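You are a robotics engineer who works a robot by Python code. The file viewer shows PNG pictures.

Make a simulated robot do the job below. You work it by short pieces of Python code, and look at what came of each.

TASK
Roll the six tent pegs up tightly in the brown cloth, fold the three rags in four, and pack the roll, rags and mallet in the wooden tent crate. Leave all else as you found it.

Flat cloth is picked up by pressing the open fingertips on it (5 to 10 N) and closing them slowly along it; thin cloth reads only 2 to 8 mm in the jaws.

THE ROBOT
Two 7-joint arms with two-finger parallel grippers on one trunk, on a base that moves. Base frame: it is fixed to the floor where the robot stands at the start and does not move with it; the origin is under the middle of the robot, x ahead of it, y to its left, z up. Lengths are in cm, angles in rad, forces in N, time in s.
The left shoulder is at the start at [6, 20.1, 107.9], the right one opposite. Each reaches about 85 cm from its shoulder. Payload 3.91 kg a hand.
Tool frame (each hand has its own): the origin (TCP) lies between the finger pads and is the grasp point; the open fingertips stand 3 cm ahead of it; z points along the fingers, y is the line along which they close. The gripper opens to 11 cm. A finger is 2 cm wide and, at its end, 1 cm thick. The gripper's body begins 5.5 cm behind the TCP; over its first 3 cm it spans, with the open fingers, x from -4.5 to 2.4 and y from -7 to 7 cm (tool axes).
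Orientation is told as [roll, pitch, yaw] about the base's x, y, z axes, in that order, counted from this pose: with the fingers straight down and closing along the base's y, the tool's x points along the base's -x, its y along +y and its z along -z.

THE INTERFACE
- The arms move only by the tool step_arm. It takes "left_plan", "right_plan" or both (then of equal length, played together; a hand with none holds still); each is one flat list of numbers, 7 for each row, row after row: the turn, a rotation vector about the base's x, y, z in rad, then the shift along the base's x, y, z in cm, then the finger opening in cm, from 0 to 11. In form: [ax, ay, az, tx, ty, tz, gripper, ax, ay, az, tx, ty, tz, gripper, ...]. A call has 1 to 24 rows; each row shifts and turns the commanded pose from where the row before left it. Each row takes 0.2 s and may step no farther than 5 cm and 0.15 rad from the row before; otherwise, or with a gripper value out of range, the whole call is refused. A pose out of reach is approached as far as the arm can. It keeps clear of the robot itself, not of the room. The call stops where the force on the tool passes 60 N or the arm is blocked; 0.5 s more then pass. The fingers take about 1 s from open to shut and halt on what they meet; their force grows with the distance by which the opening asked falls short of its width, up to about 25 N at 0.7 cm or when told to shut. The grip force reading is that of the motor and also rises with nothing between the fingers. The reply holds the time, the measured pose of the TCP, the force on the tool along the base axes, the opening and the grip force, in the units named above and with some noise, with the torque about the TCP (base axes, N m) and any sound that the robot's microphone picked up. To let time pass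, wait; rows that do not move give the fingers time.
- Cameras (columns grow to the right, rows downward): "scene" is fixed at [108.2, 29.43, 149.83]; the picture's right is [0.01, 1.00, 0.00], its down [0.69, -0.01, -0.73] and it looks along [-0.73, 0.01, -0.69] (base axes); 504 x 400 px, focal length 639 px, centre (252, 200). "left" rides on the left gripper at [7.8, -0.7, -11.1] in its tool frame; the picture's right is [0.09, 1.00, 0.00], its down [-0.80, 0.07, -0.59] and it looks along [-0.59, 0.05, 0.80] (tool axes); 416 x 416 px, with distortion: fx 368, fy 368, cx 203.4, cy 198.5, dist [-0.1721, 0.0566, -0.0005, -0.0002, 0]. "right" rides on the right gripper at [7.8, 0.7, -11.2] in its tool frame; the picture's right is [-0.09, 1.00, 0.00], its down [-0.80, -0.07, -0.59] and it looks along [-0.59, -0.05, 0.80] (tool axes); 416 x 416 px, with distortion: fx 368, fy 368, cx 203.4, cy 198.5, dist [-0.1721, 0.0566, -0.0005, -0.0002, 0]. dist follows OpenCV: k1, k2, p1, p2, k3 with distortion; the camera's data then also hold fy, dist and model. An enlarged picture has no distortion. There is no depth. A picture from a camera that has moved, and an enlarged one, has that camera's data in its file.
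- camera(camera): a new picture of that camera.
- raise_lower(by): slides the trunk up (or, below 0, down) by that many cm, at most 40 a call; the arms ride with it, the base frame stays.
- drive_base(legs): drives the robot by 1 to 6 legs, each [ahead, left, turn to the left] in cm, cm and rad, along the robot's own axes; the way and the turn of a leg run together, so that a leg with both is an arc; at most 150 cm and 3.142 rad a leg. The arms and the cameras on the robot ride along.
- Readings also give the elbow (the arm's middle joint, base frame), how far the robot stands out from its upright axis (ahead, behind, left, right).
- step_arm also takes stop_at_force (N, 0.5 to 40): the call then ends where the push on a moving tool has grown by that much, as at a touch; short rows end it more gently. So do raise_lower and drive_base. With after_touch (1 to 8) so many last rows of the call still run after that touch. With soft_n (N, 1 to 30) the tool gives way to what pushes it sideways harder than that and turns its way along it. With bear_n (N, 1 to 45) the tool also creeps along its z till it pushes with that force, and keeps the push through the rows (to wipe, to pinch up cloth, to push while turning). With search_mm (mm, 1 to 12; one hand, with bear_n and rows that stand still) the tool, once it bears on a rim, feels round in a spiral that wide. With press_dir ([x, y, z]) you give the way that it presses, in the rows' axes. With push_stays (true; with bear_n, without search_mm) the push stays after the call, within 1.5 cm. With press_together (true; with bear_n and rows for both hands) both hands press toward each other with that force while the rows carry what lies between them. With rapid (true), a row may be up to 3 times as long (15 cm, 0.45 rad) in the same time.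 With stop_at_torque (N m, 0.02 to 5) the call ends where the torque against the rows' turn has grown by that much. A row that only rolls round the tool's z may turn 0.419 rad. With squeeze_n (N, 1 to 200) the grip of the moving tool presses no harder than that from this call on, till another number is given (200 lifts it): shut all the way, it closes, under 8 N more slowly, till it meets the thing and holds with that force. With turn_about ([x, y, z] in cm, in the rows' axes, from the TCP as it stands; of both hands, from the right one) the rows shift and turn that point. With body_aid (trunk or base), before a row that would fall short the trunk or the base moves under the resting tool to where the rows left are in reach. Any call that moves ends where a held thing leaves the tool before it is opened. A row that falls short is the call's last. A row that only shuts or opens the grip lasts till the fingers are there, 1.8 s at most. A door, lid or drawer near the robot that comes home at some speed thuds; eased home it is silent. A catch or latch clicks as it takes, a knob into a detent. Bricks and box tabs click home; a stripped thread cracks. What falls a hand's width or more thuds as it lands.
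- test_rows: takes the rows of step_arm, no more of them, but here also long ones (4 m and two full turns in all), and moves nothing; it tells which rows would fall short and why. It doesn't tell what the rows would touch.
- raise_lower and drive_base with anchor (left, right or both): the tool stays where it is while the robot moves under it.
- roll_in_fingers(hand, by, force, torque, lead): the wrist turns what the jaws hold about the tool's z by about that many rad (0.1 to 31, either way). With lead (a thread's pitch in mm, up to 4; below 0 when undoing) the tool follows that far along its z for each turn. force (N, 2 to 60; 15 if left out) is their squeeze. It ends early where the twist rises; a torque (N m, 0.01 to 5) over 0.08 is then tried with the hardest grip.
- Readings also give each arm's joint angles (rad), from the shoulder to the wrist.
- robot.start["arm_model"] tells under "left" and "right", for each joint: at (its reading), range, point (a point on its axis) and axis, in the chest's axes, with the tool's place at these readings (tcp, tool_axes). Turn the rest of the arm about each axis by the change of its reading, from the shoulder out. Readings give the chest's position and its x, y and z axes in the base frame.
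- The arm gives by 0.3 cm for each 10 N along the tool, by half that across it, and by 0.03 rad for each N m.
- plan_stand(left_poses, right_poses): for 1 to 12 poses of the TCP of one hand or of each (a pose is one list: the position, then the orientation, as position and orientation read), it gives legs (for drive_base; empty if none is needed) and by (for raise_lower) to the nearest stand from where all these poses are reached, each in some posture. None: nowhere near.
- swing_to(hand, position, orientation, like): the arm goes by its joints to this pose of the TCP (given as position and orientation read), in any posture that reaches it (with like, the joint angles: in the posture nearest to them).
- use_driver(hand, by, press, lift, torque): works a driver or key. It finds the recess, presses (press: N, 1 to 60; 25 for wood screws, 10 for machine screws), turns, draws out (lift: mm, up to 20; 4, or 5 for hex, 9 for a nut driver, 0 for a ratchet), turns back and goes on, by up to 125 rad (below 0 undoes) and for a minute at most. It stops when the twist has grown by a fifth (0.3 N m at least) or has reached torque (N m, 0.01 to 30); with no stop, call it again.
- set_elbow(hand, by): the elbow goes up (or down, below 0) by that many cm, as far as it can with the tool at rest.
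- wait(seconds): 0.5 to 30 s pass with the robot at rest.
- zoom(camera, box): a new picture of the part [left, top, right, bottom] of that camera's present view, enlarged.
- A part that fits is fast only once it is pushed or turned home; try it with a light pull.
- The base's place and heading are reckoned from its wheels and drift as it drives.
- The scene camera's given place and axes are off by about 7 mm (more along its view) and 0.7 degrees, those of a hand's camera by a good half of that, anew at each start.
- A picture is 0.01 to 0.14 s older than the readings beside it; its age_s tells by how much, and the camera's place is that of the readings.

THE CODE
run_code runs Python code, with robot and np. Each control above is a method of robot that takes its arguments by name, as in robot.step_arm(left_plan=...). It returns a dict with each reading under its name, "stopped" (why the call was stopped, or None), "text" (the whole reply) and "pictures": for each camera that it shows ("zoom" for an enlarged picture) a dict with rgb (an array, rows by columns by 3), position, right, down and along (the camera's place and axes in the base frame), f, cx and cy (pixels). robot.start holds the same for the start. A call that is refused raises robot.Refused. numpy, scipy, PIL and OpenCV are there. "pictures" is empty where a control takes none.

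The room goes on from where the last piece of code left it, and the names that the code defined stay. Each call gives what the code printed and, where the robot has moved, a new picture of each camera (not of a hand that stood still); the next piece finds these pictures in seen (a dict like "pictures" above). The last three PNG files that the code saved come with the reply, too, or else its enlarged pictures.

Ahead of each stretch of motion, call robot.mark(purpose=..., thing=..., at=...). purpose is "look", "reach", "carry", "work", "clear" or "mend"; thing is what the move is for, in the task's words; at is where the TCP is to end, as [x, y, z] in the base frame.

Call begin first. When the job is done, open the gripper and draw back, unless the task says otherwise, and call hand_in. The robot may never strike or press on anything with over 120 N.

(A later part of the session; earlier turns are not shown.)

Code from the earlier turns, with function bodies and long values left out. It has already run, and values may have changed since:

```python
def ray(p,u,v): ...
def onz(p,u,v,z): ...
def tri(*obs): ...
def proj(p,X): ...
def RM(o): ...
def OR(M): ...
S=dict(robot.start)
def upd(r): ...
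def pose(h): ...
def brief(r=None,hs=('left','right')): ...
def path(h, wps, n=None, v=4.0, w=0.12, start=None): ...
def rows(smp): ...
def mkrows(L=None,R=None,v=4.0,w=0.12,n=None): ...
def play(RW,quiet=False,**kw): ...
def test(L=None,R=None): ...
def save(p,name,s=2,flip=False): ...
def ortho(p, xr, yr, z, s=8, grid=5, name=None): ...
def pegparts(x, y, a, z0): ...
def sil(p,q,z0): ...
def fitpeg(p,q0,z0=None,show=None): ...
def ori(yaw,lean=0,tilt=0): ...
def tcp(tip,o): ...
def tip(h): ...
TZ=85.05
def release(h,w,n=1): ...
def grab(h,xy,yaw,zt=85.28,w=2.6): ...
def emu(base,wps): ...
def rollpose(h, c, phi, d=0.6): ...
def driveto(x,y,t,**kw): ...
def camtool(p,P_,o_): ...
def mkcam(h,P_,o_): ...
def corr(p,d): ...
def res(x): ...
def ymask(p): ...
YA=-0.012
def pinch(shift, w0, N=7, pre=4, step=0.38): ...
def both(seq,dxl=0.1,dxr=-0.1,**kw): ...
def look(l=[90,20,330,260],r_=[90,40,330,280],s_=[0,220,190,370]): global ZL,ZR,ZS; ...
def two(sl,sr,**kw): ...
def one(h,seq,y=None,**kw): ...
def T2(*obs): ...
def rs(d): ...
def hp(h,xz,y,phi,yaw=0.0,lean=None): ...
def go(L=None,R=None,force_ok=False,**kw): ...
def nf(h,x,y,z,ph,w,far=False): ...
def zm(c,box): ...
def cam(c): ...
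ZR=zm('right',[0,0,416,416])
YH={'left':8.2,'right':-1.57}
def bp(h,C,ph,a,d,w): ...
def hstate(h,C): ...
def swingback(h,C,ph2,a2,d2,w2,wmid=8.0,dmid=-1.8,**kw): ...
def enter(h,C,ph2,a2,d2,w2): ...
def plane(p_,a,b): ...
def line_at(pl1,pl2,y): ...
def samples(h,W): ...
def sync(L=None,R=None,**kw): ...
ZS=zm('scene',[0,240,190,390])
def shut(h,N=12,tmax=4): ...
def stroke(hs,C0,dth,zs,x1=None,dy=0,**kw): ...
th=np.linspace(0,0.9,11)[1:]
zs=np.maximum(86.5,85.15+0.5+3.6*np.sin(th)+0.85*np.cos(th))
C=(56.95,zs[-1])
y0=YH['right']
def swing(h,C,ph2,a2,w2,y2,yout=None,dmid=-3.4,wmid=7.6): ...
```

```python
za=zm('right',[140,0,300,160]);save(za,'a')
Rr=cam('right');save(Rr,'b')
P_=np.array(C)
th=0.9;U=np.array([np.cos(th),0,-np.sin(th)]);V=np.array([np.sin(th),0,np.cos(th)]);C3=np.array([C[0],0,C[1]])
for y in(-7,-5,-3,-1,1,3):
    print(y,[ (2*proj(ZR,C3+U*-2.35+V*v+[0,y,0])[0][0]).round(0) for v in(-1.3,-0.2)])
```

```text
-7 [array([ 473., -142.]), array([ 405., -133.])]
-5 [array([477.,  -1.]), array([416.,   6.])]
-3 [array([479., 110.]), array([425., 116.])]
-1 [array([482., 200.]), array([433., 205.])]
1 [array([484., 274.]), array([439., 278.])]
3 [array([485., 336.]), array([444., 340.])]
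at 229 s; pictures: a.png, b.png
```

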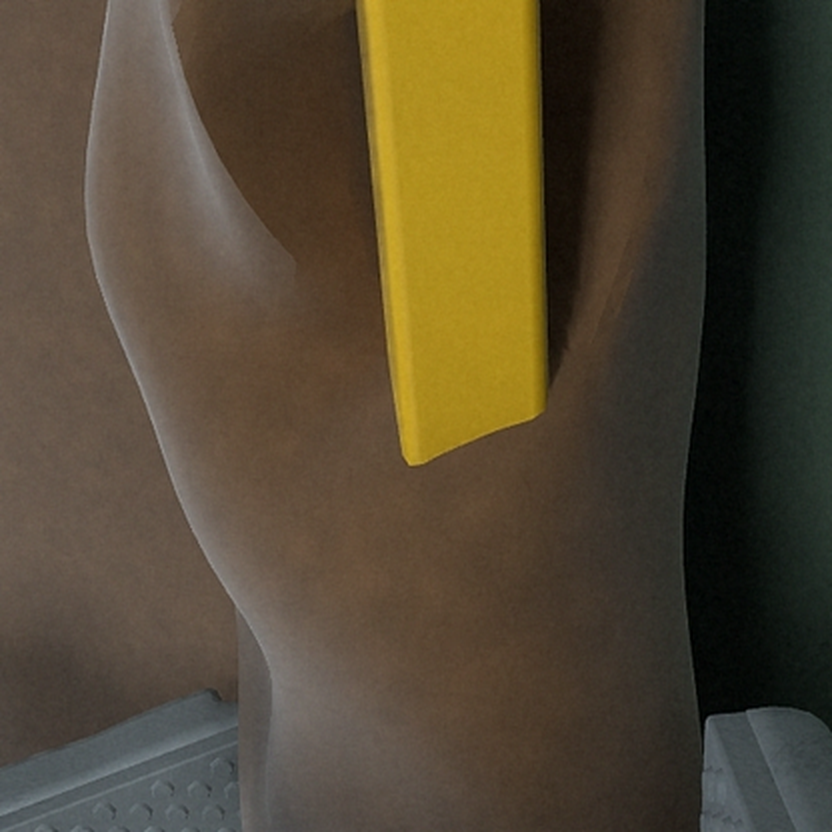

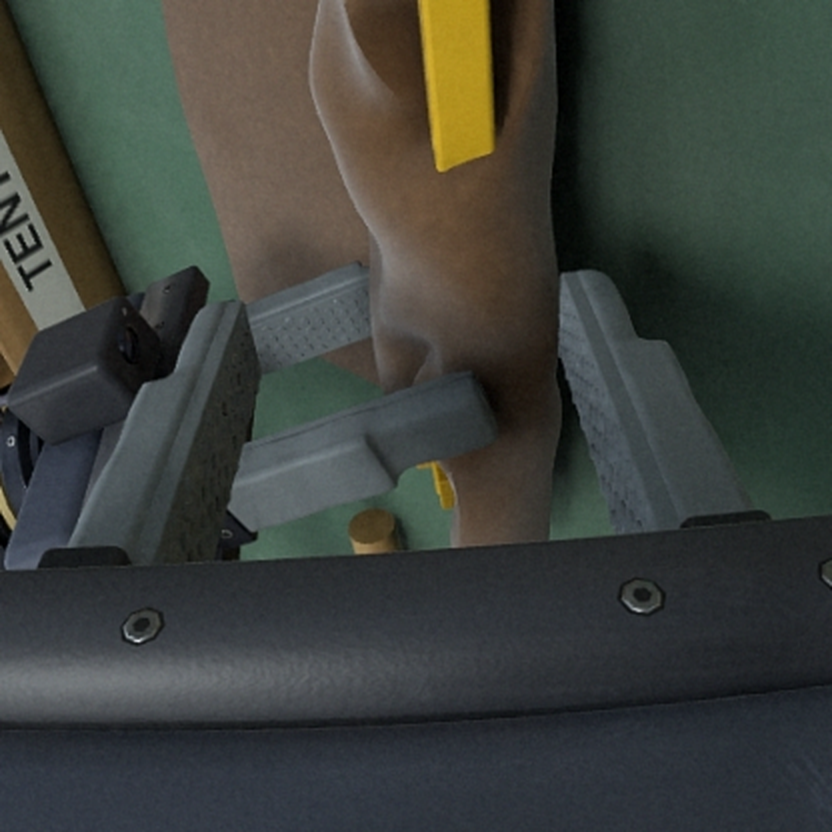

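```python
r=go(R=[bp('right',C,-0.67,0.75,1.9,6.4)],v=0.6,stop_at_force=4)
print(hstate('right',C))
if not r['stopped']:
    r=go(R=[bp('right',C,-0.67,0.0,2.0,4.4)],n=3,quiet=True)
    shut('right',10)
brief()
look([0,0,416,416],[0,0,416,416],[0,240,190,390])
```

```text
right p [56.89, 1.29, 90.44] o [-0.675, -0.114, 1.653] F [-0.1, 0.3, 0.5] w 6.35 gf 0.0
  > right joints allow a turn about the tool's z of: [6.283, -1.047]
  > stops so far: 1, the hardest at 65 N
(np.float64(-0.6707848462494594), np.float64(0.7558937487505789), np.float64(1.921438081235234))
right p [56.29, 1.25, 89.88] o [-0.672, -0.119, 1.658] F [-2.8, -0.2, 0.6] w 2.78 gf 9.2
  > right joints allow a turn about the tool's z of: [6.283, -1.047]
  > stops so far: 1, the hardest at 65 N
left p [58.56, 5.66, 90.51] o [-0.876, -0.192, -1.36] F [0.5, 0.8, -0.8] w 4.87 gf 14.3
right p [56.29, 1.25, 89.88] o [-0.672, -0.119, 1.658] F [-2.8, -0.2, 0.6] w 2.78 gf 9.2
at 234 s; pictures: scene, right, a.png, c.png, b.png
```

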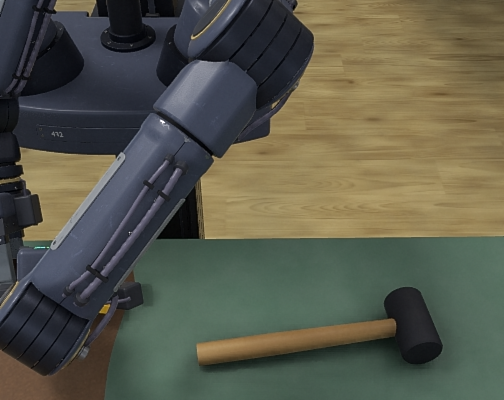

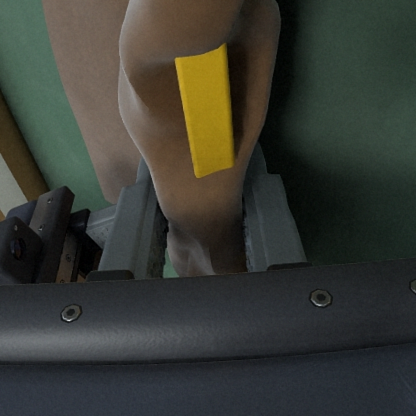

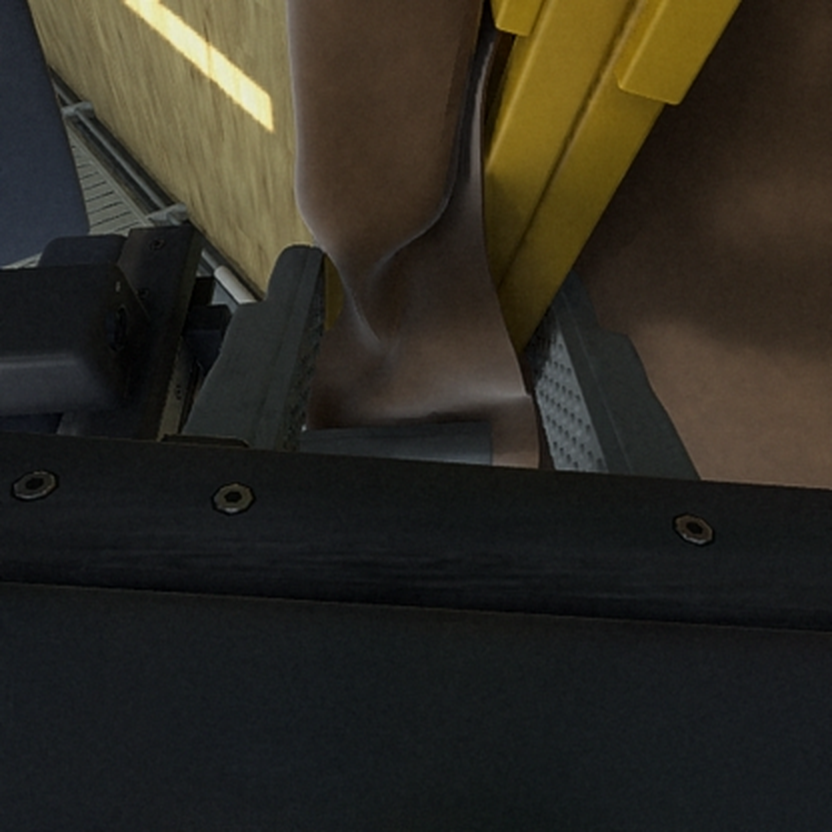

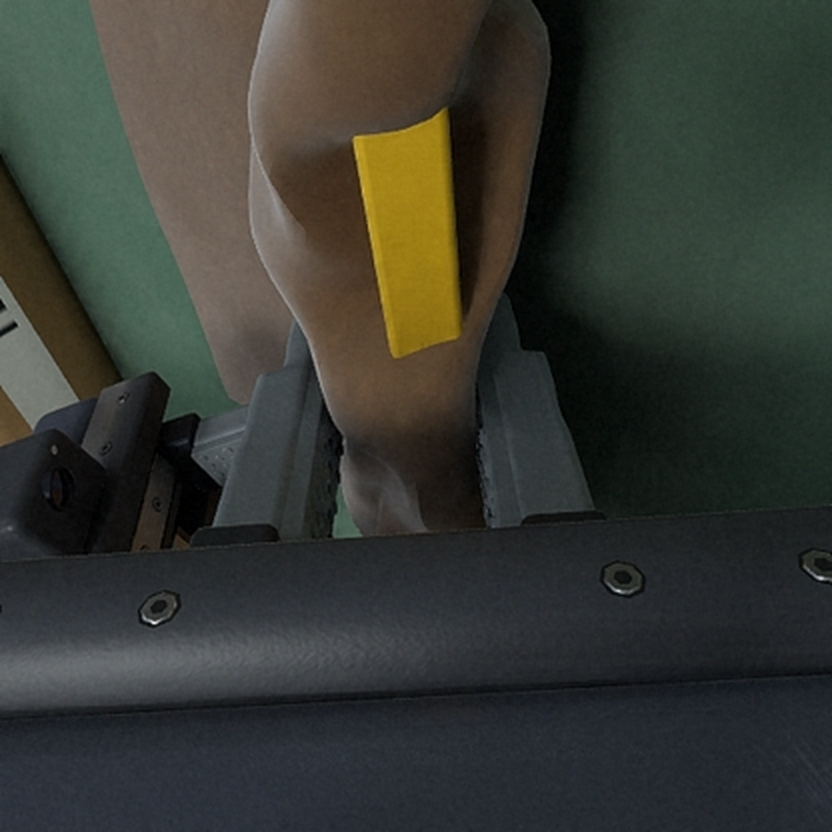

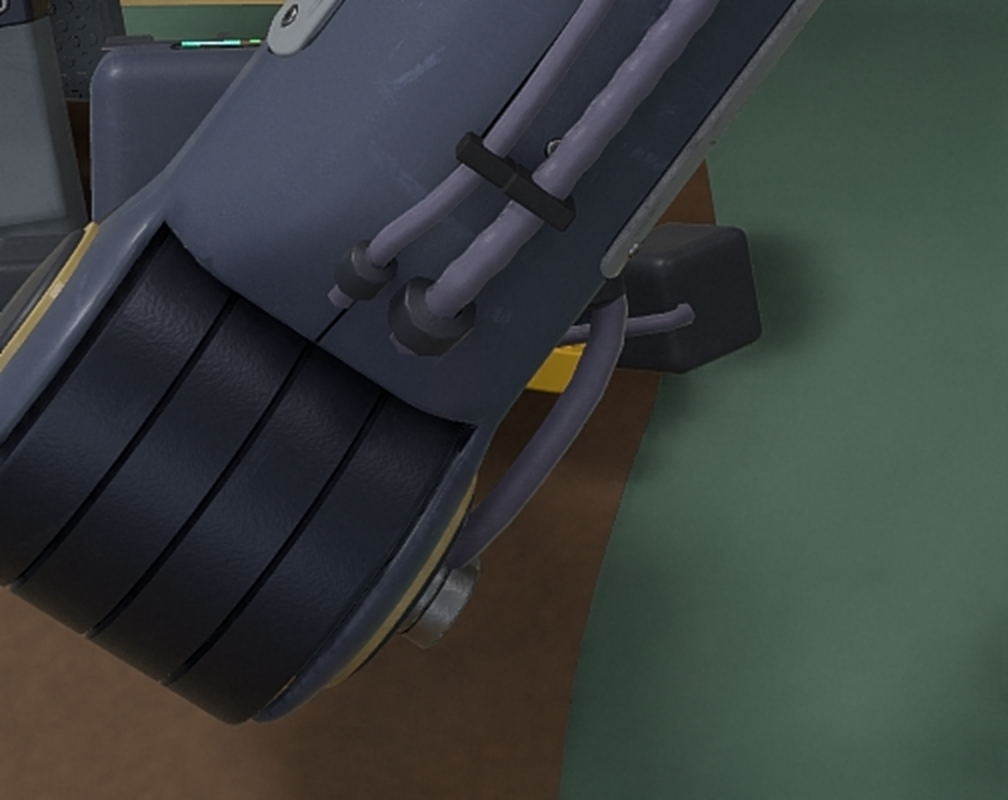

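```python
def handover(h,C0,ph_end,zs,ph2,a2,w2,dy=0,x1=None,dmid=-3.4,wmid=8,gap=2.9,out=8.8):
    # h holds and turns; the other hand lets go, draws out and swings back to ph2
    g='left' if h=='right' else 'right';sg=1 if g=='left' else -1;k=g[0].upper()
    ph,a,d=hstate(g,C0);w=S[g+'_gripper_width'];y0=tip(g)[1];YH[g]=y0;yh=tip(h)[1]
    go(**{k:[bp(g,C0,ph,a-0.4,d,w+1.3)]},n=2,quiet=True,squeeze_n=200)
    W=[bp(g,C0,ph,a-0.45,-1.5,w+1.4),bp(g,C0,ph,a-0.4,dmid,wmid-1)]
    YH[g]=yh+sg*out*0.7;W.append(bp(g,C0,ph-0.1,0,dmid,wmid))
    go(**{k:W},v=1.7,quiet=True)
    p0,a0,d0=hstate(h,C0);n=int(np.ceil(max(ph_end-p0,ph-0.1-ph2)/0.115));Wh=[];Wg=[]
    for i in range(n):
        f=(i+1)/n;Ci=(C0[0] if x1 is None else C0[0]+(x1-C0[0])*f,np.interp(f,np.linspace(0,1,len(zs)+1),[C0[1]]+list(zs)))
        YH[h]=yh+dy*f;Wh.append(bp(h,Ci,p0+(ph_end-p0)*f,a0,d0,0))
        YH[g]=YH[h]+sg*np.interp(f,[0,0.15,0.72,1],[out*0.7,out,out,gap]);Wg.append(bp(g,Ci,ph-0.1+(ph2-ph+0.1)*f,a2*f,dmid,wmid if i<n-2 else w2))
    RW={h:rows(samples(h,Wh)),g:rows(samples(g,Wg))}
    t=robot.test_rows(**{x+'_plan':[float(v) for row in rw for v in row] for x,rw in RW.items()})['text']
    if 'every row is in reach' not in t: print(t);return C0
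    play(RW);return Ci
robot.mark(purpose="work",thing="brown cloth",at=[57.8,0.3,89.1])
C=handover('right',C,1.05,[89.1,89.1,89.05,88.9,88.65],-0.52,0,7.6,dy=-1.0)
print(C,YH,hstate('right',C))
look([0,0,416,416],[0,0,416,416],[0,240,190,390])
```

```text
right p [57.74, 0.06, 89.14] o [1.051, -0.071, 1.424] F [0.1, -0.6, -1.2] w 2.61 gf 9.6
left p [53.82, 4.5, 94.04] o [0.545, -0.258, -1.735] F [1.6, -0.3, -1.4] w 7.63 gf 0.1
  > left joints allow a turn about the tool's z of: [2.443, -6.283]
  > right joints allow a turn about the tool's z of: [4.712, -2.269]
  > stops so far: 1, the hardest at 65 N
(56.95, np.float64(88.65)) {'left': np.float64(3.5903226032097866), 'right': np.float64(0.6903226032097867)} (np.float64(1.0448079048868442), np.float64(-0.027132002230328196), np.float64(2.031239333062968))
at 243 s; pictures: scene, right, left, a.png, c.png, b.png
```

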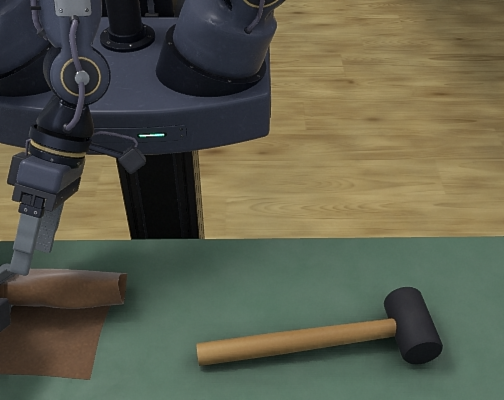

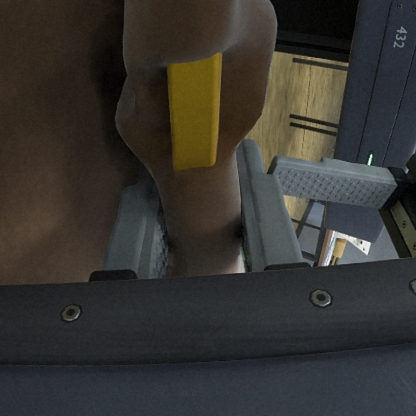

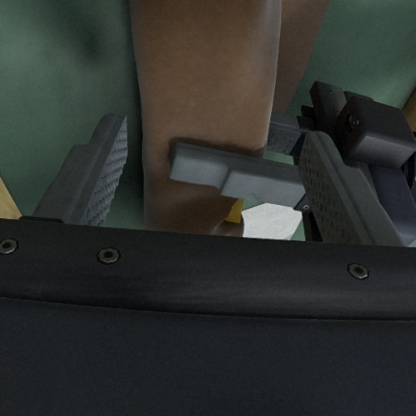

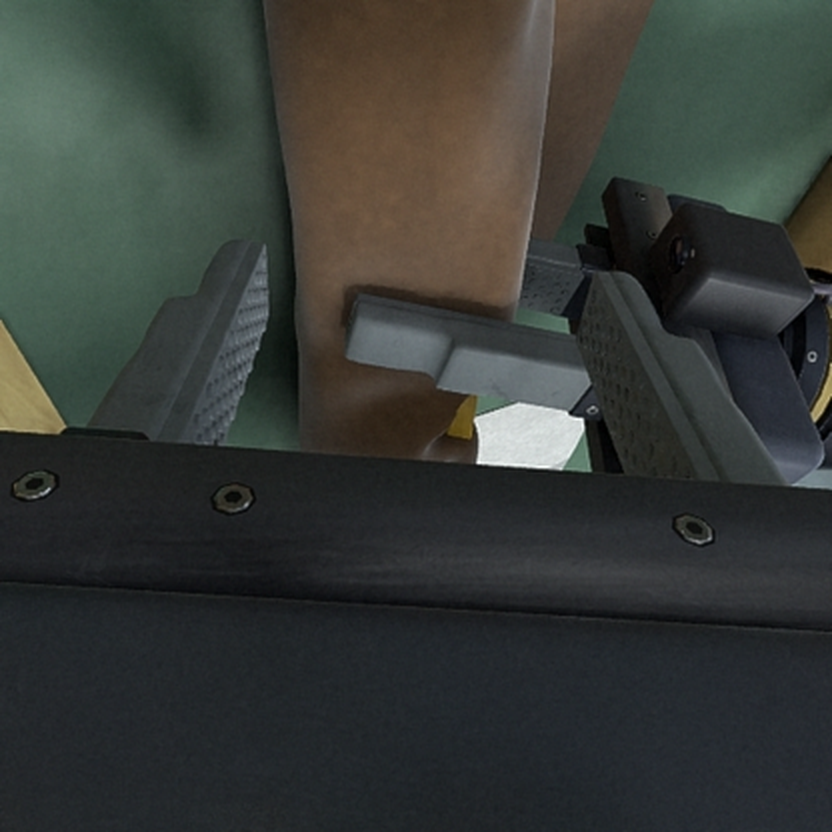

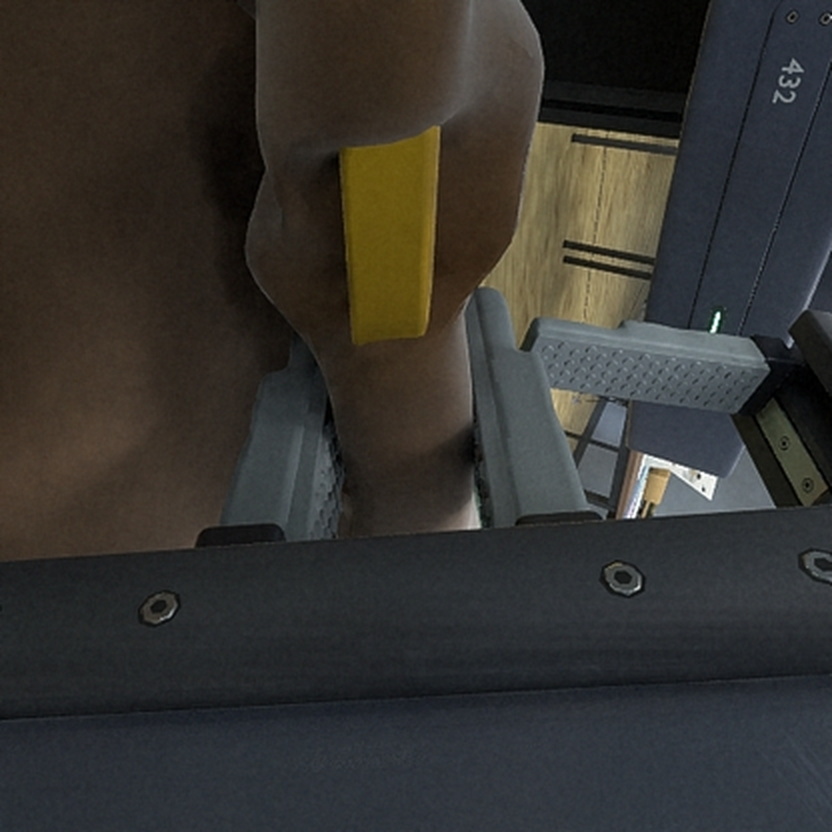

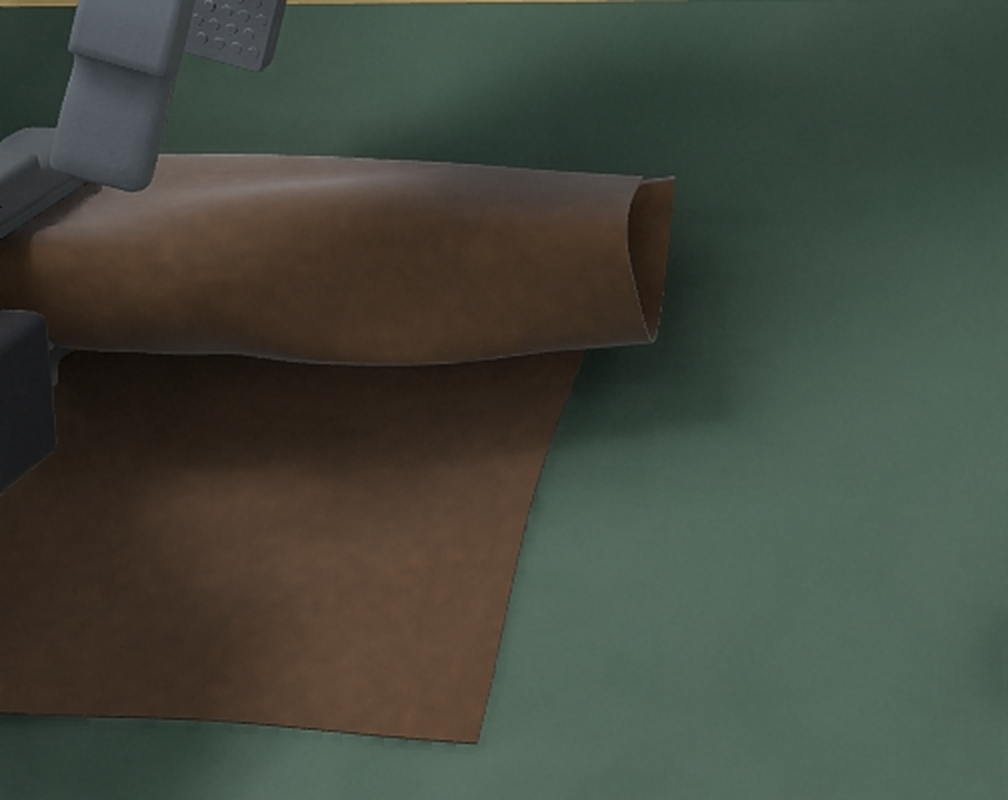

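```python
ortho(ZS,(48,72),(-2,22),TZ+.1,34,grid=1,name='d')
r=go(L=[bp('left',C,-0.52,0,-1,7.2),bp('left',C,-0.52,0,1.2,7.0)],v=0.6,stop_at_force=4)
print(hstate('left',C))
if not r['stopped']:
    shut('left',10)
brief()
look([0,0,416,416],[0,0,416,416],[0,240,190,390]);ortho(ZS,(48,72),(-2,22),TZ+.1,34,grid=1,name='c')
```

```text
left p [56.07, 4.46, 90.06] o [0.543, -0.258, -1.733] F [1.5, -0.5, -1.1] w 7.05 gf 0.0
  > left joints allow a turn about the tool's z of: [1.92, -6.283]
  > stops so far: 1, the hardest at 65 N
(np.float64(-0.5206051368095086), np.float64(-0.06207481290764935), np.float64(1.2018185709119396))
left p [56.11, 4.54, 90.12] o [0.539, -0.26, -1.738] F [-0.7, -1.0, -1.5] w 5.1 gf 9.3
  > left joints allow a turn about the tool's z of: [1.92, -6.283]
  > stops so far: 1, the hardest at 65 N
left p [56.11, 4.54, 90.12] o [0.539, -0.26, -1.738] F [-0.7, -1.0, -1.5] w 5.1 gf 9.3
right p [57.8, 0.08, 89.17] o [1.051, -0.071, 1.422] F [2.4, -0.1, -0.7] w 2.61 gf 9.6
at 247 s; pictures: scene, left, a.png, b.png, c.png
```

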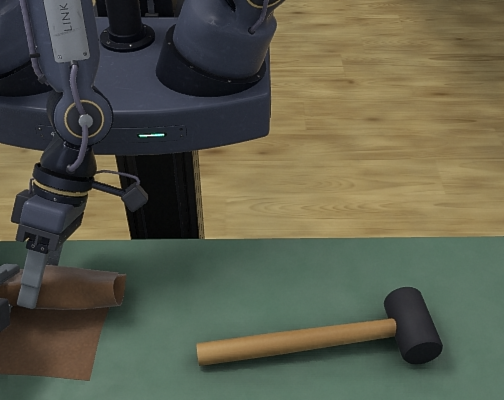

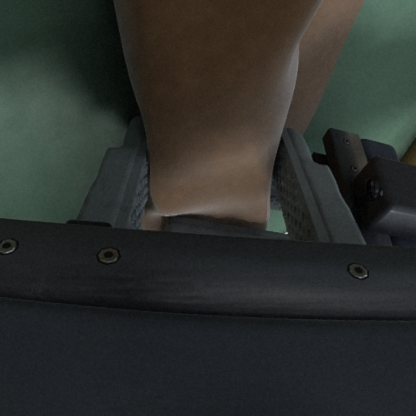

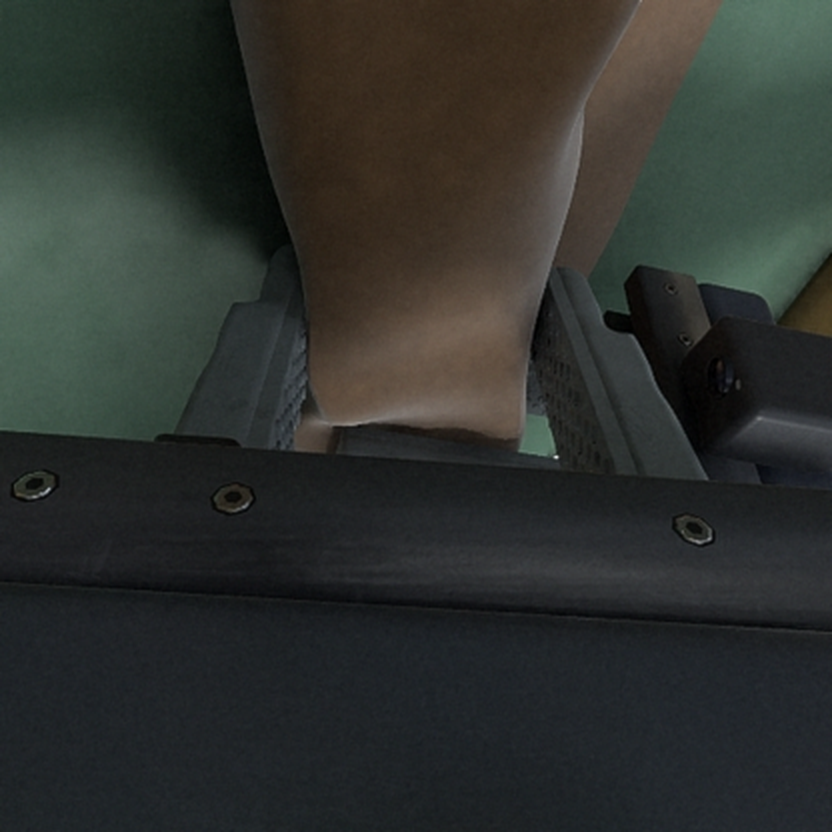

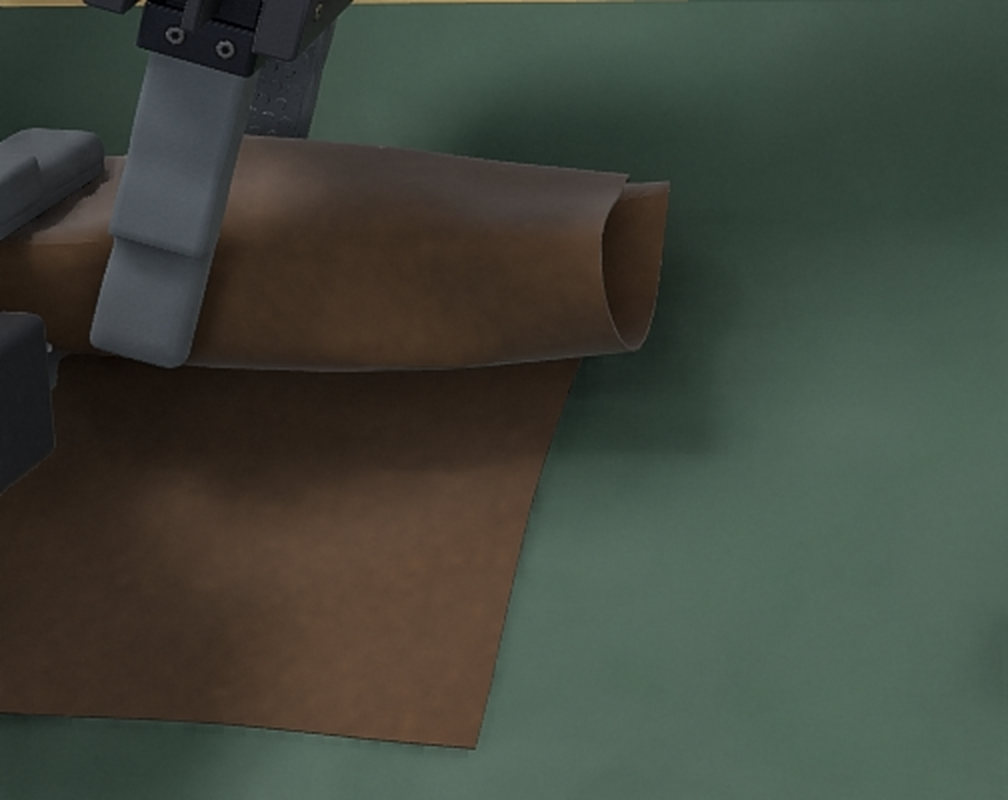

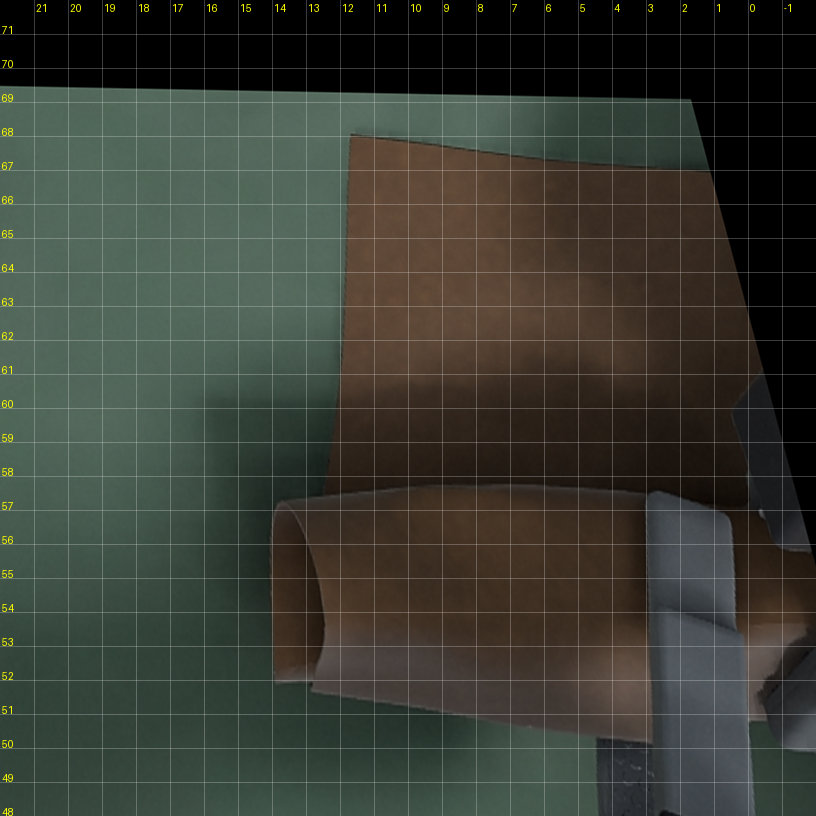

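```python
ph,a,d=hstate('right',C);YH['right']=tip('right')[1];YH['left']=tip('left')[1]
r=go(R=[bp('right',C,ph,a-0.5,d,4.2)],n=2,quiet=True,squeeze_n=200)
Cb=(C[0]+1.0,C[1]-0.2)
W=[bp('right',Cb,ph,a-0.6,-1.0,4.6),bp('right',Cb,ph,a-0.5,-3.2,5.5)]
YH['right']=-3.0;W.append(bp('right',C,ph-0.12,0,-4,7))
r=go(R=W,v=2.8,quiet=True)
pa=zm('scene',[0,240,190,390]);pb=zm('right',[0,0,416,416])
pl_,al,dl=hstate('left',C)
WL=[];WR=[];YH['right']=-5.0
for f in np.linspace(0,1,8)[1:]:
    Ci=(C[0],C[1]+(86.75-C[1])*f**1.3)
    WL.append(bp('left',Ci,pl_+(0.0-pl_)*f,al,dl,0))
    YH['right']=np.interp(f,[0,0.4,1],[-3,-5.2,-5.2]);WR.append(bp('right',Ci,ph-0.12+(0.0-ph+0.12)*f,0,-4,8))
r=sync(WL,WR,stop_at_force=4)
print(tip('left'))
look([0,0,416,416],[0,0,416,416],[0,240,190,390]);save(pb,'a')
```

```text
left p [56.72, 4.49, 89.14] o [0.157, -0.29, -1.628] F [0.5, 0.1, -0.8] w 3.94 gf 10.0
right p [58.64, -5.67, 94.12] o [0.25, -0.147, 1.518] F [-0.2, 0.2, 0.1] w 7.97 gf 0.0
STOPPED: stopped in row 6 (left hand): the force on the tool changed by as much as was asked; the commanded pose now lies on the row's line, as far along as the tool got
  > left joints allow a turn about the tool's z of: [2.967, -5.236]
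  > right joints allow a turn about the tool's z of: [5.236, -2.269]
  > stops so far: 1, the hardest at 65 N
  > stopped in row 6 (left hand): the force on the tool changed by as much as was asked; the commanded pose now lies on the row's line, as far along as the tool got
[57.14   3.617 86.301]
at 253 s; pictures: scene, right, left, c.png, b.png, a.png
```

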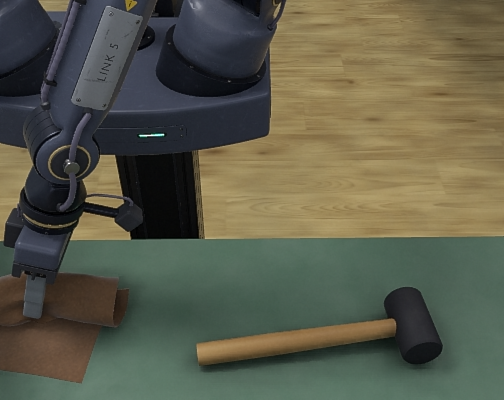

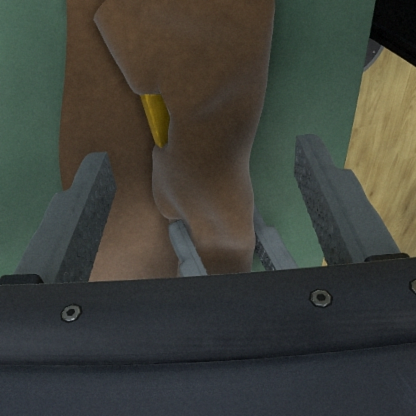

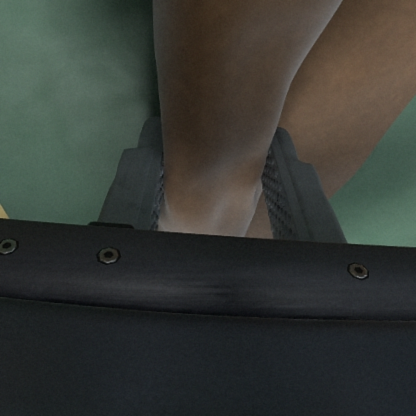

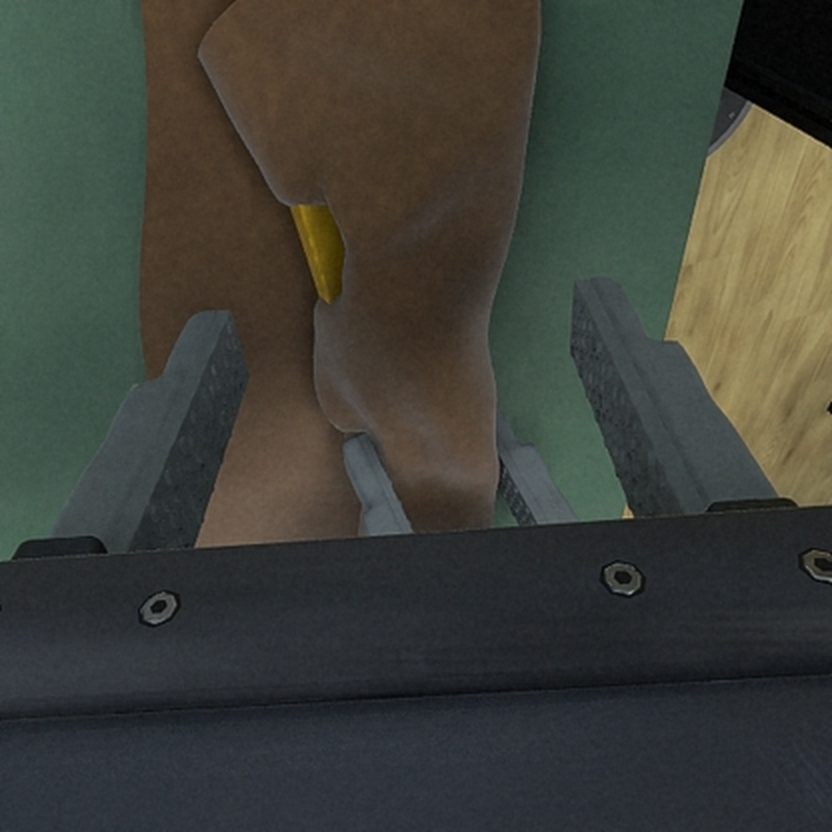

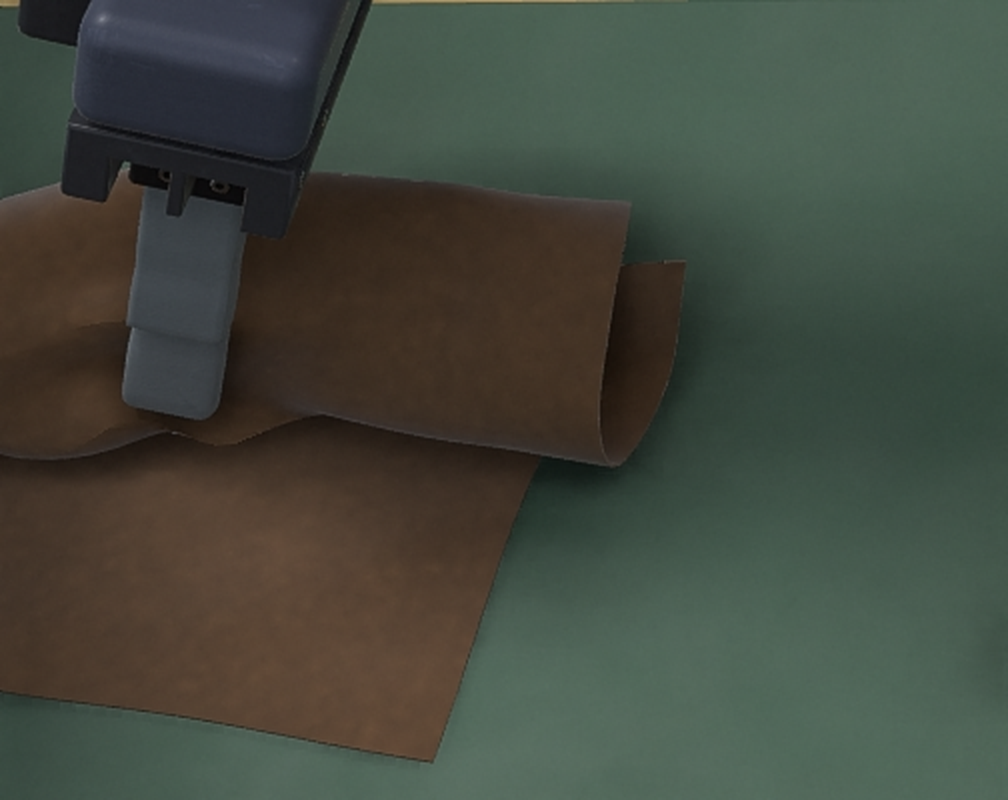

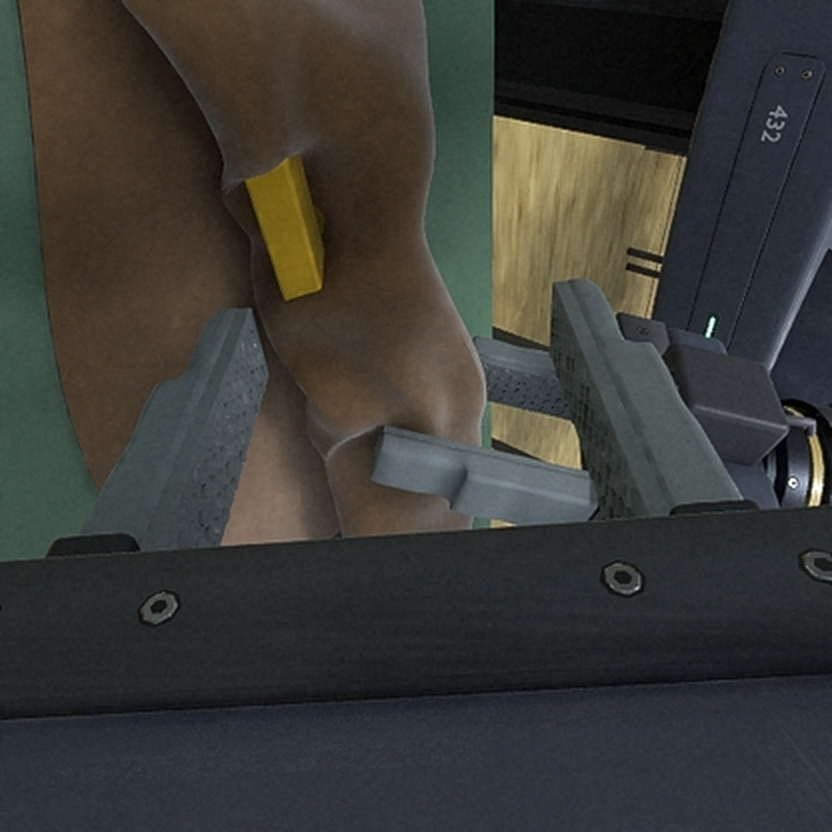

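```python
ortho(ZR,(48,72),(-14,10),TZ+.1,34,grid=1,name='a');ortho(ZR,(48,72),(-14,10),TZ+2,34,grid=1,name='c');ortho(ZS,(48,72),(-2,22),TZ+.1,34,grid=1,name='b')
print(T2((pb,285,300),(ZR,330,302)),T2((pb,300,157),(ZR,326,205)))
```

```text
(array([59.368, -1.737, 85.676]), [0.49, 0.49]) (array([58.885, -6.229, 87.205]), [0.32, 0.32])
at 253 s; pictures: a.png, c.png, b.png
```

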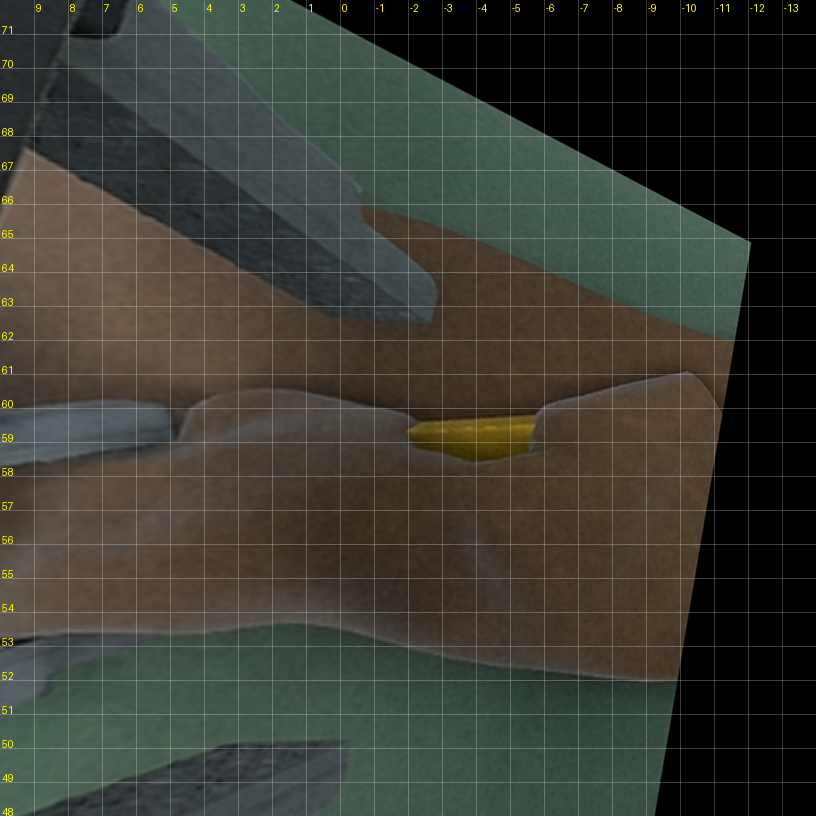

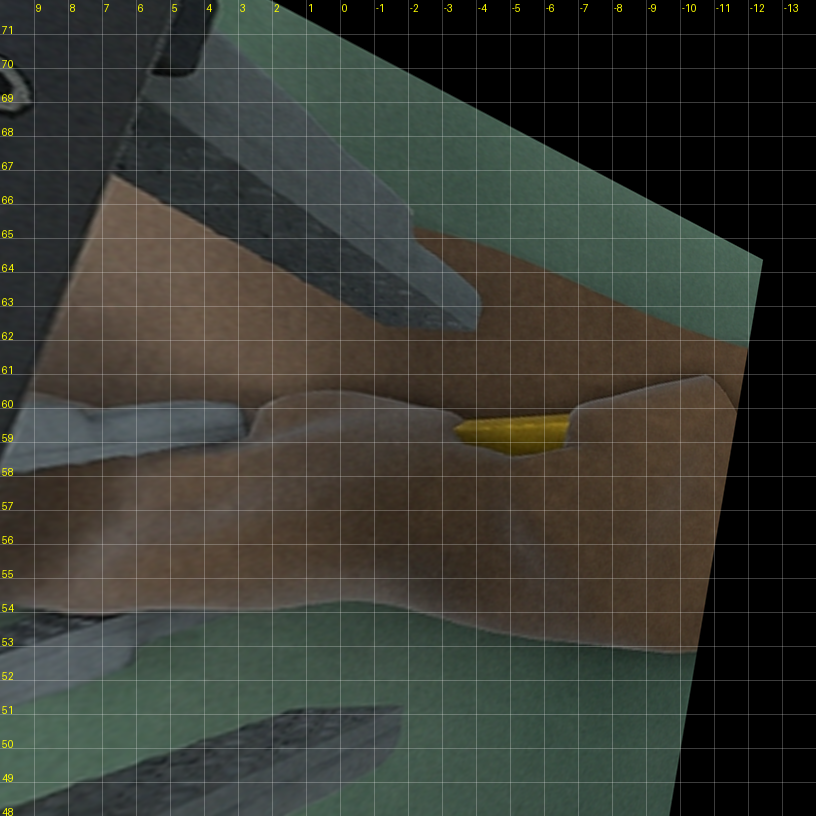

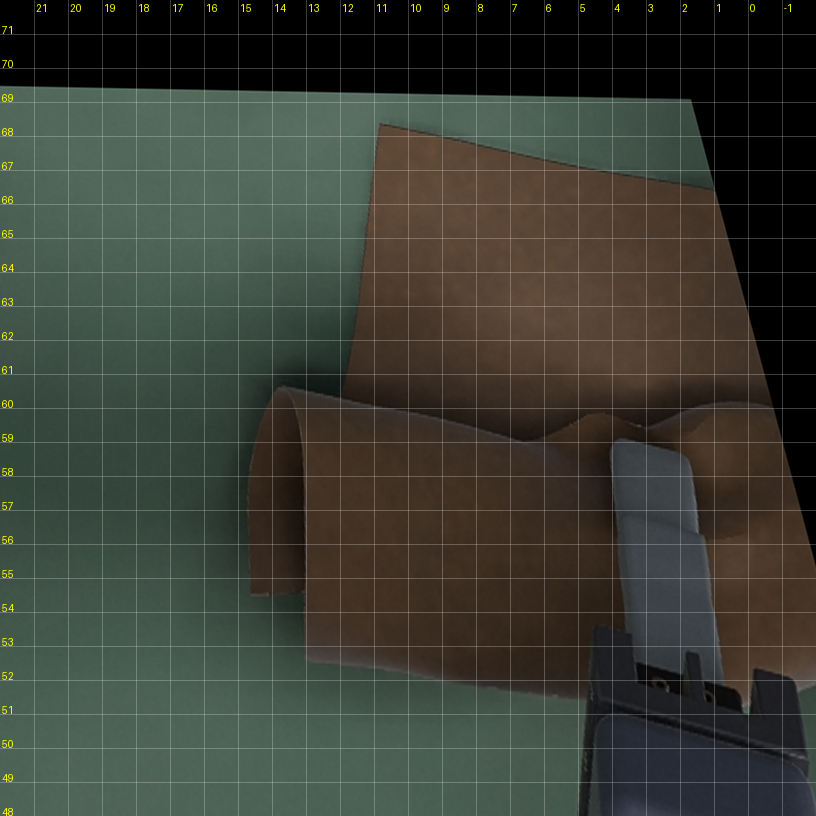

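```python
YH['left']=3.7
r=go(L=[(*hp('left',(57.45,86.5),3.7,-0.1,YA),7.2)],n=3,quiet=True,squeeze_n=200)
r=go(L=[(*hp('left',(57.5,85.6),3.7,-0.05,YA),7.2)],v=0.3,stop_at_force=3)
print(tip('left'))
if tip('left')[2]<85.85:
    r=go(L=[(*hp('left',(57.2,85.58),3.7,-0.05,YA),5.6)],n=2,quiet=True)
    shut('left',10)
r=go(R=[(*hp('right',(60.5,91),-7,0.1,YA,0.1),3),(*hp('right',(62.3,88),-8,0,YA,0.0),0.4)],v=1.6)
look([0,0,416,416],[0,0,416,416],[0,240,190,390]);ortho(ZR,(48,72),(-18,6),TZ+.1,34,grid=1,name='c')
```

```text
left p [57.35, 4.57, 88.45] o [0.052, -0.302, -1.599] F [0.4, -0.1, -0.7] w 7.22 gf 0.0
  > left joints allow a turn about the tool's z of: [2.793, -5.061]
  > stops so far: 1, the hardest at 65 N
[57.481  3.675 85.59 ]
left p [57.08, 4.59, 88.45] o [0.049, -0.292, -1.597] F [0.4, -0.6, 1.4] w 4.03 gf 9.4
  > left joints allow a turn about the tool's z of: [2.793, -5.061]
  > stops so far: 1, the hardest at 65 N
right p [62.25, -8.0, 91.02] o [-0.002, 0.004, 1.555] F [0.1, -0.1, 0.3] w 0.35 gf 0.1
  > right joints allow a turn about the tool's z of: [5.411, -2.269]
  > stops so far: 1, the hardest at 65 N
at 259 s; pictures: scene, right, left, a.png, b.png, c.png
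```

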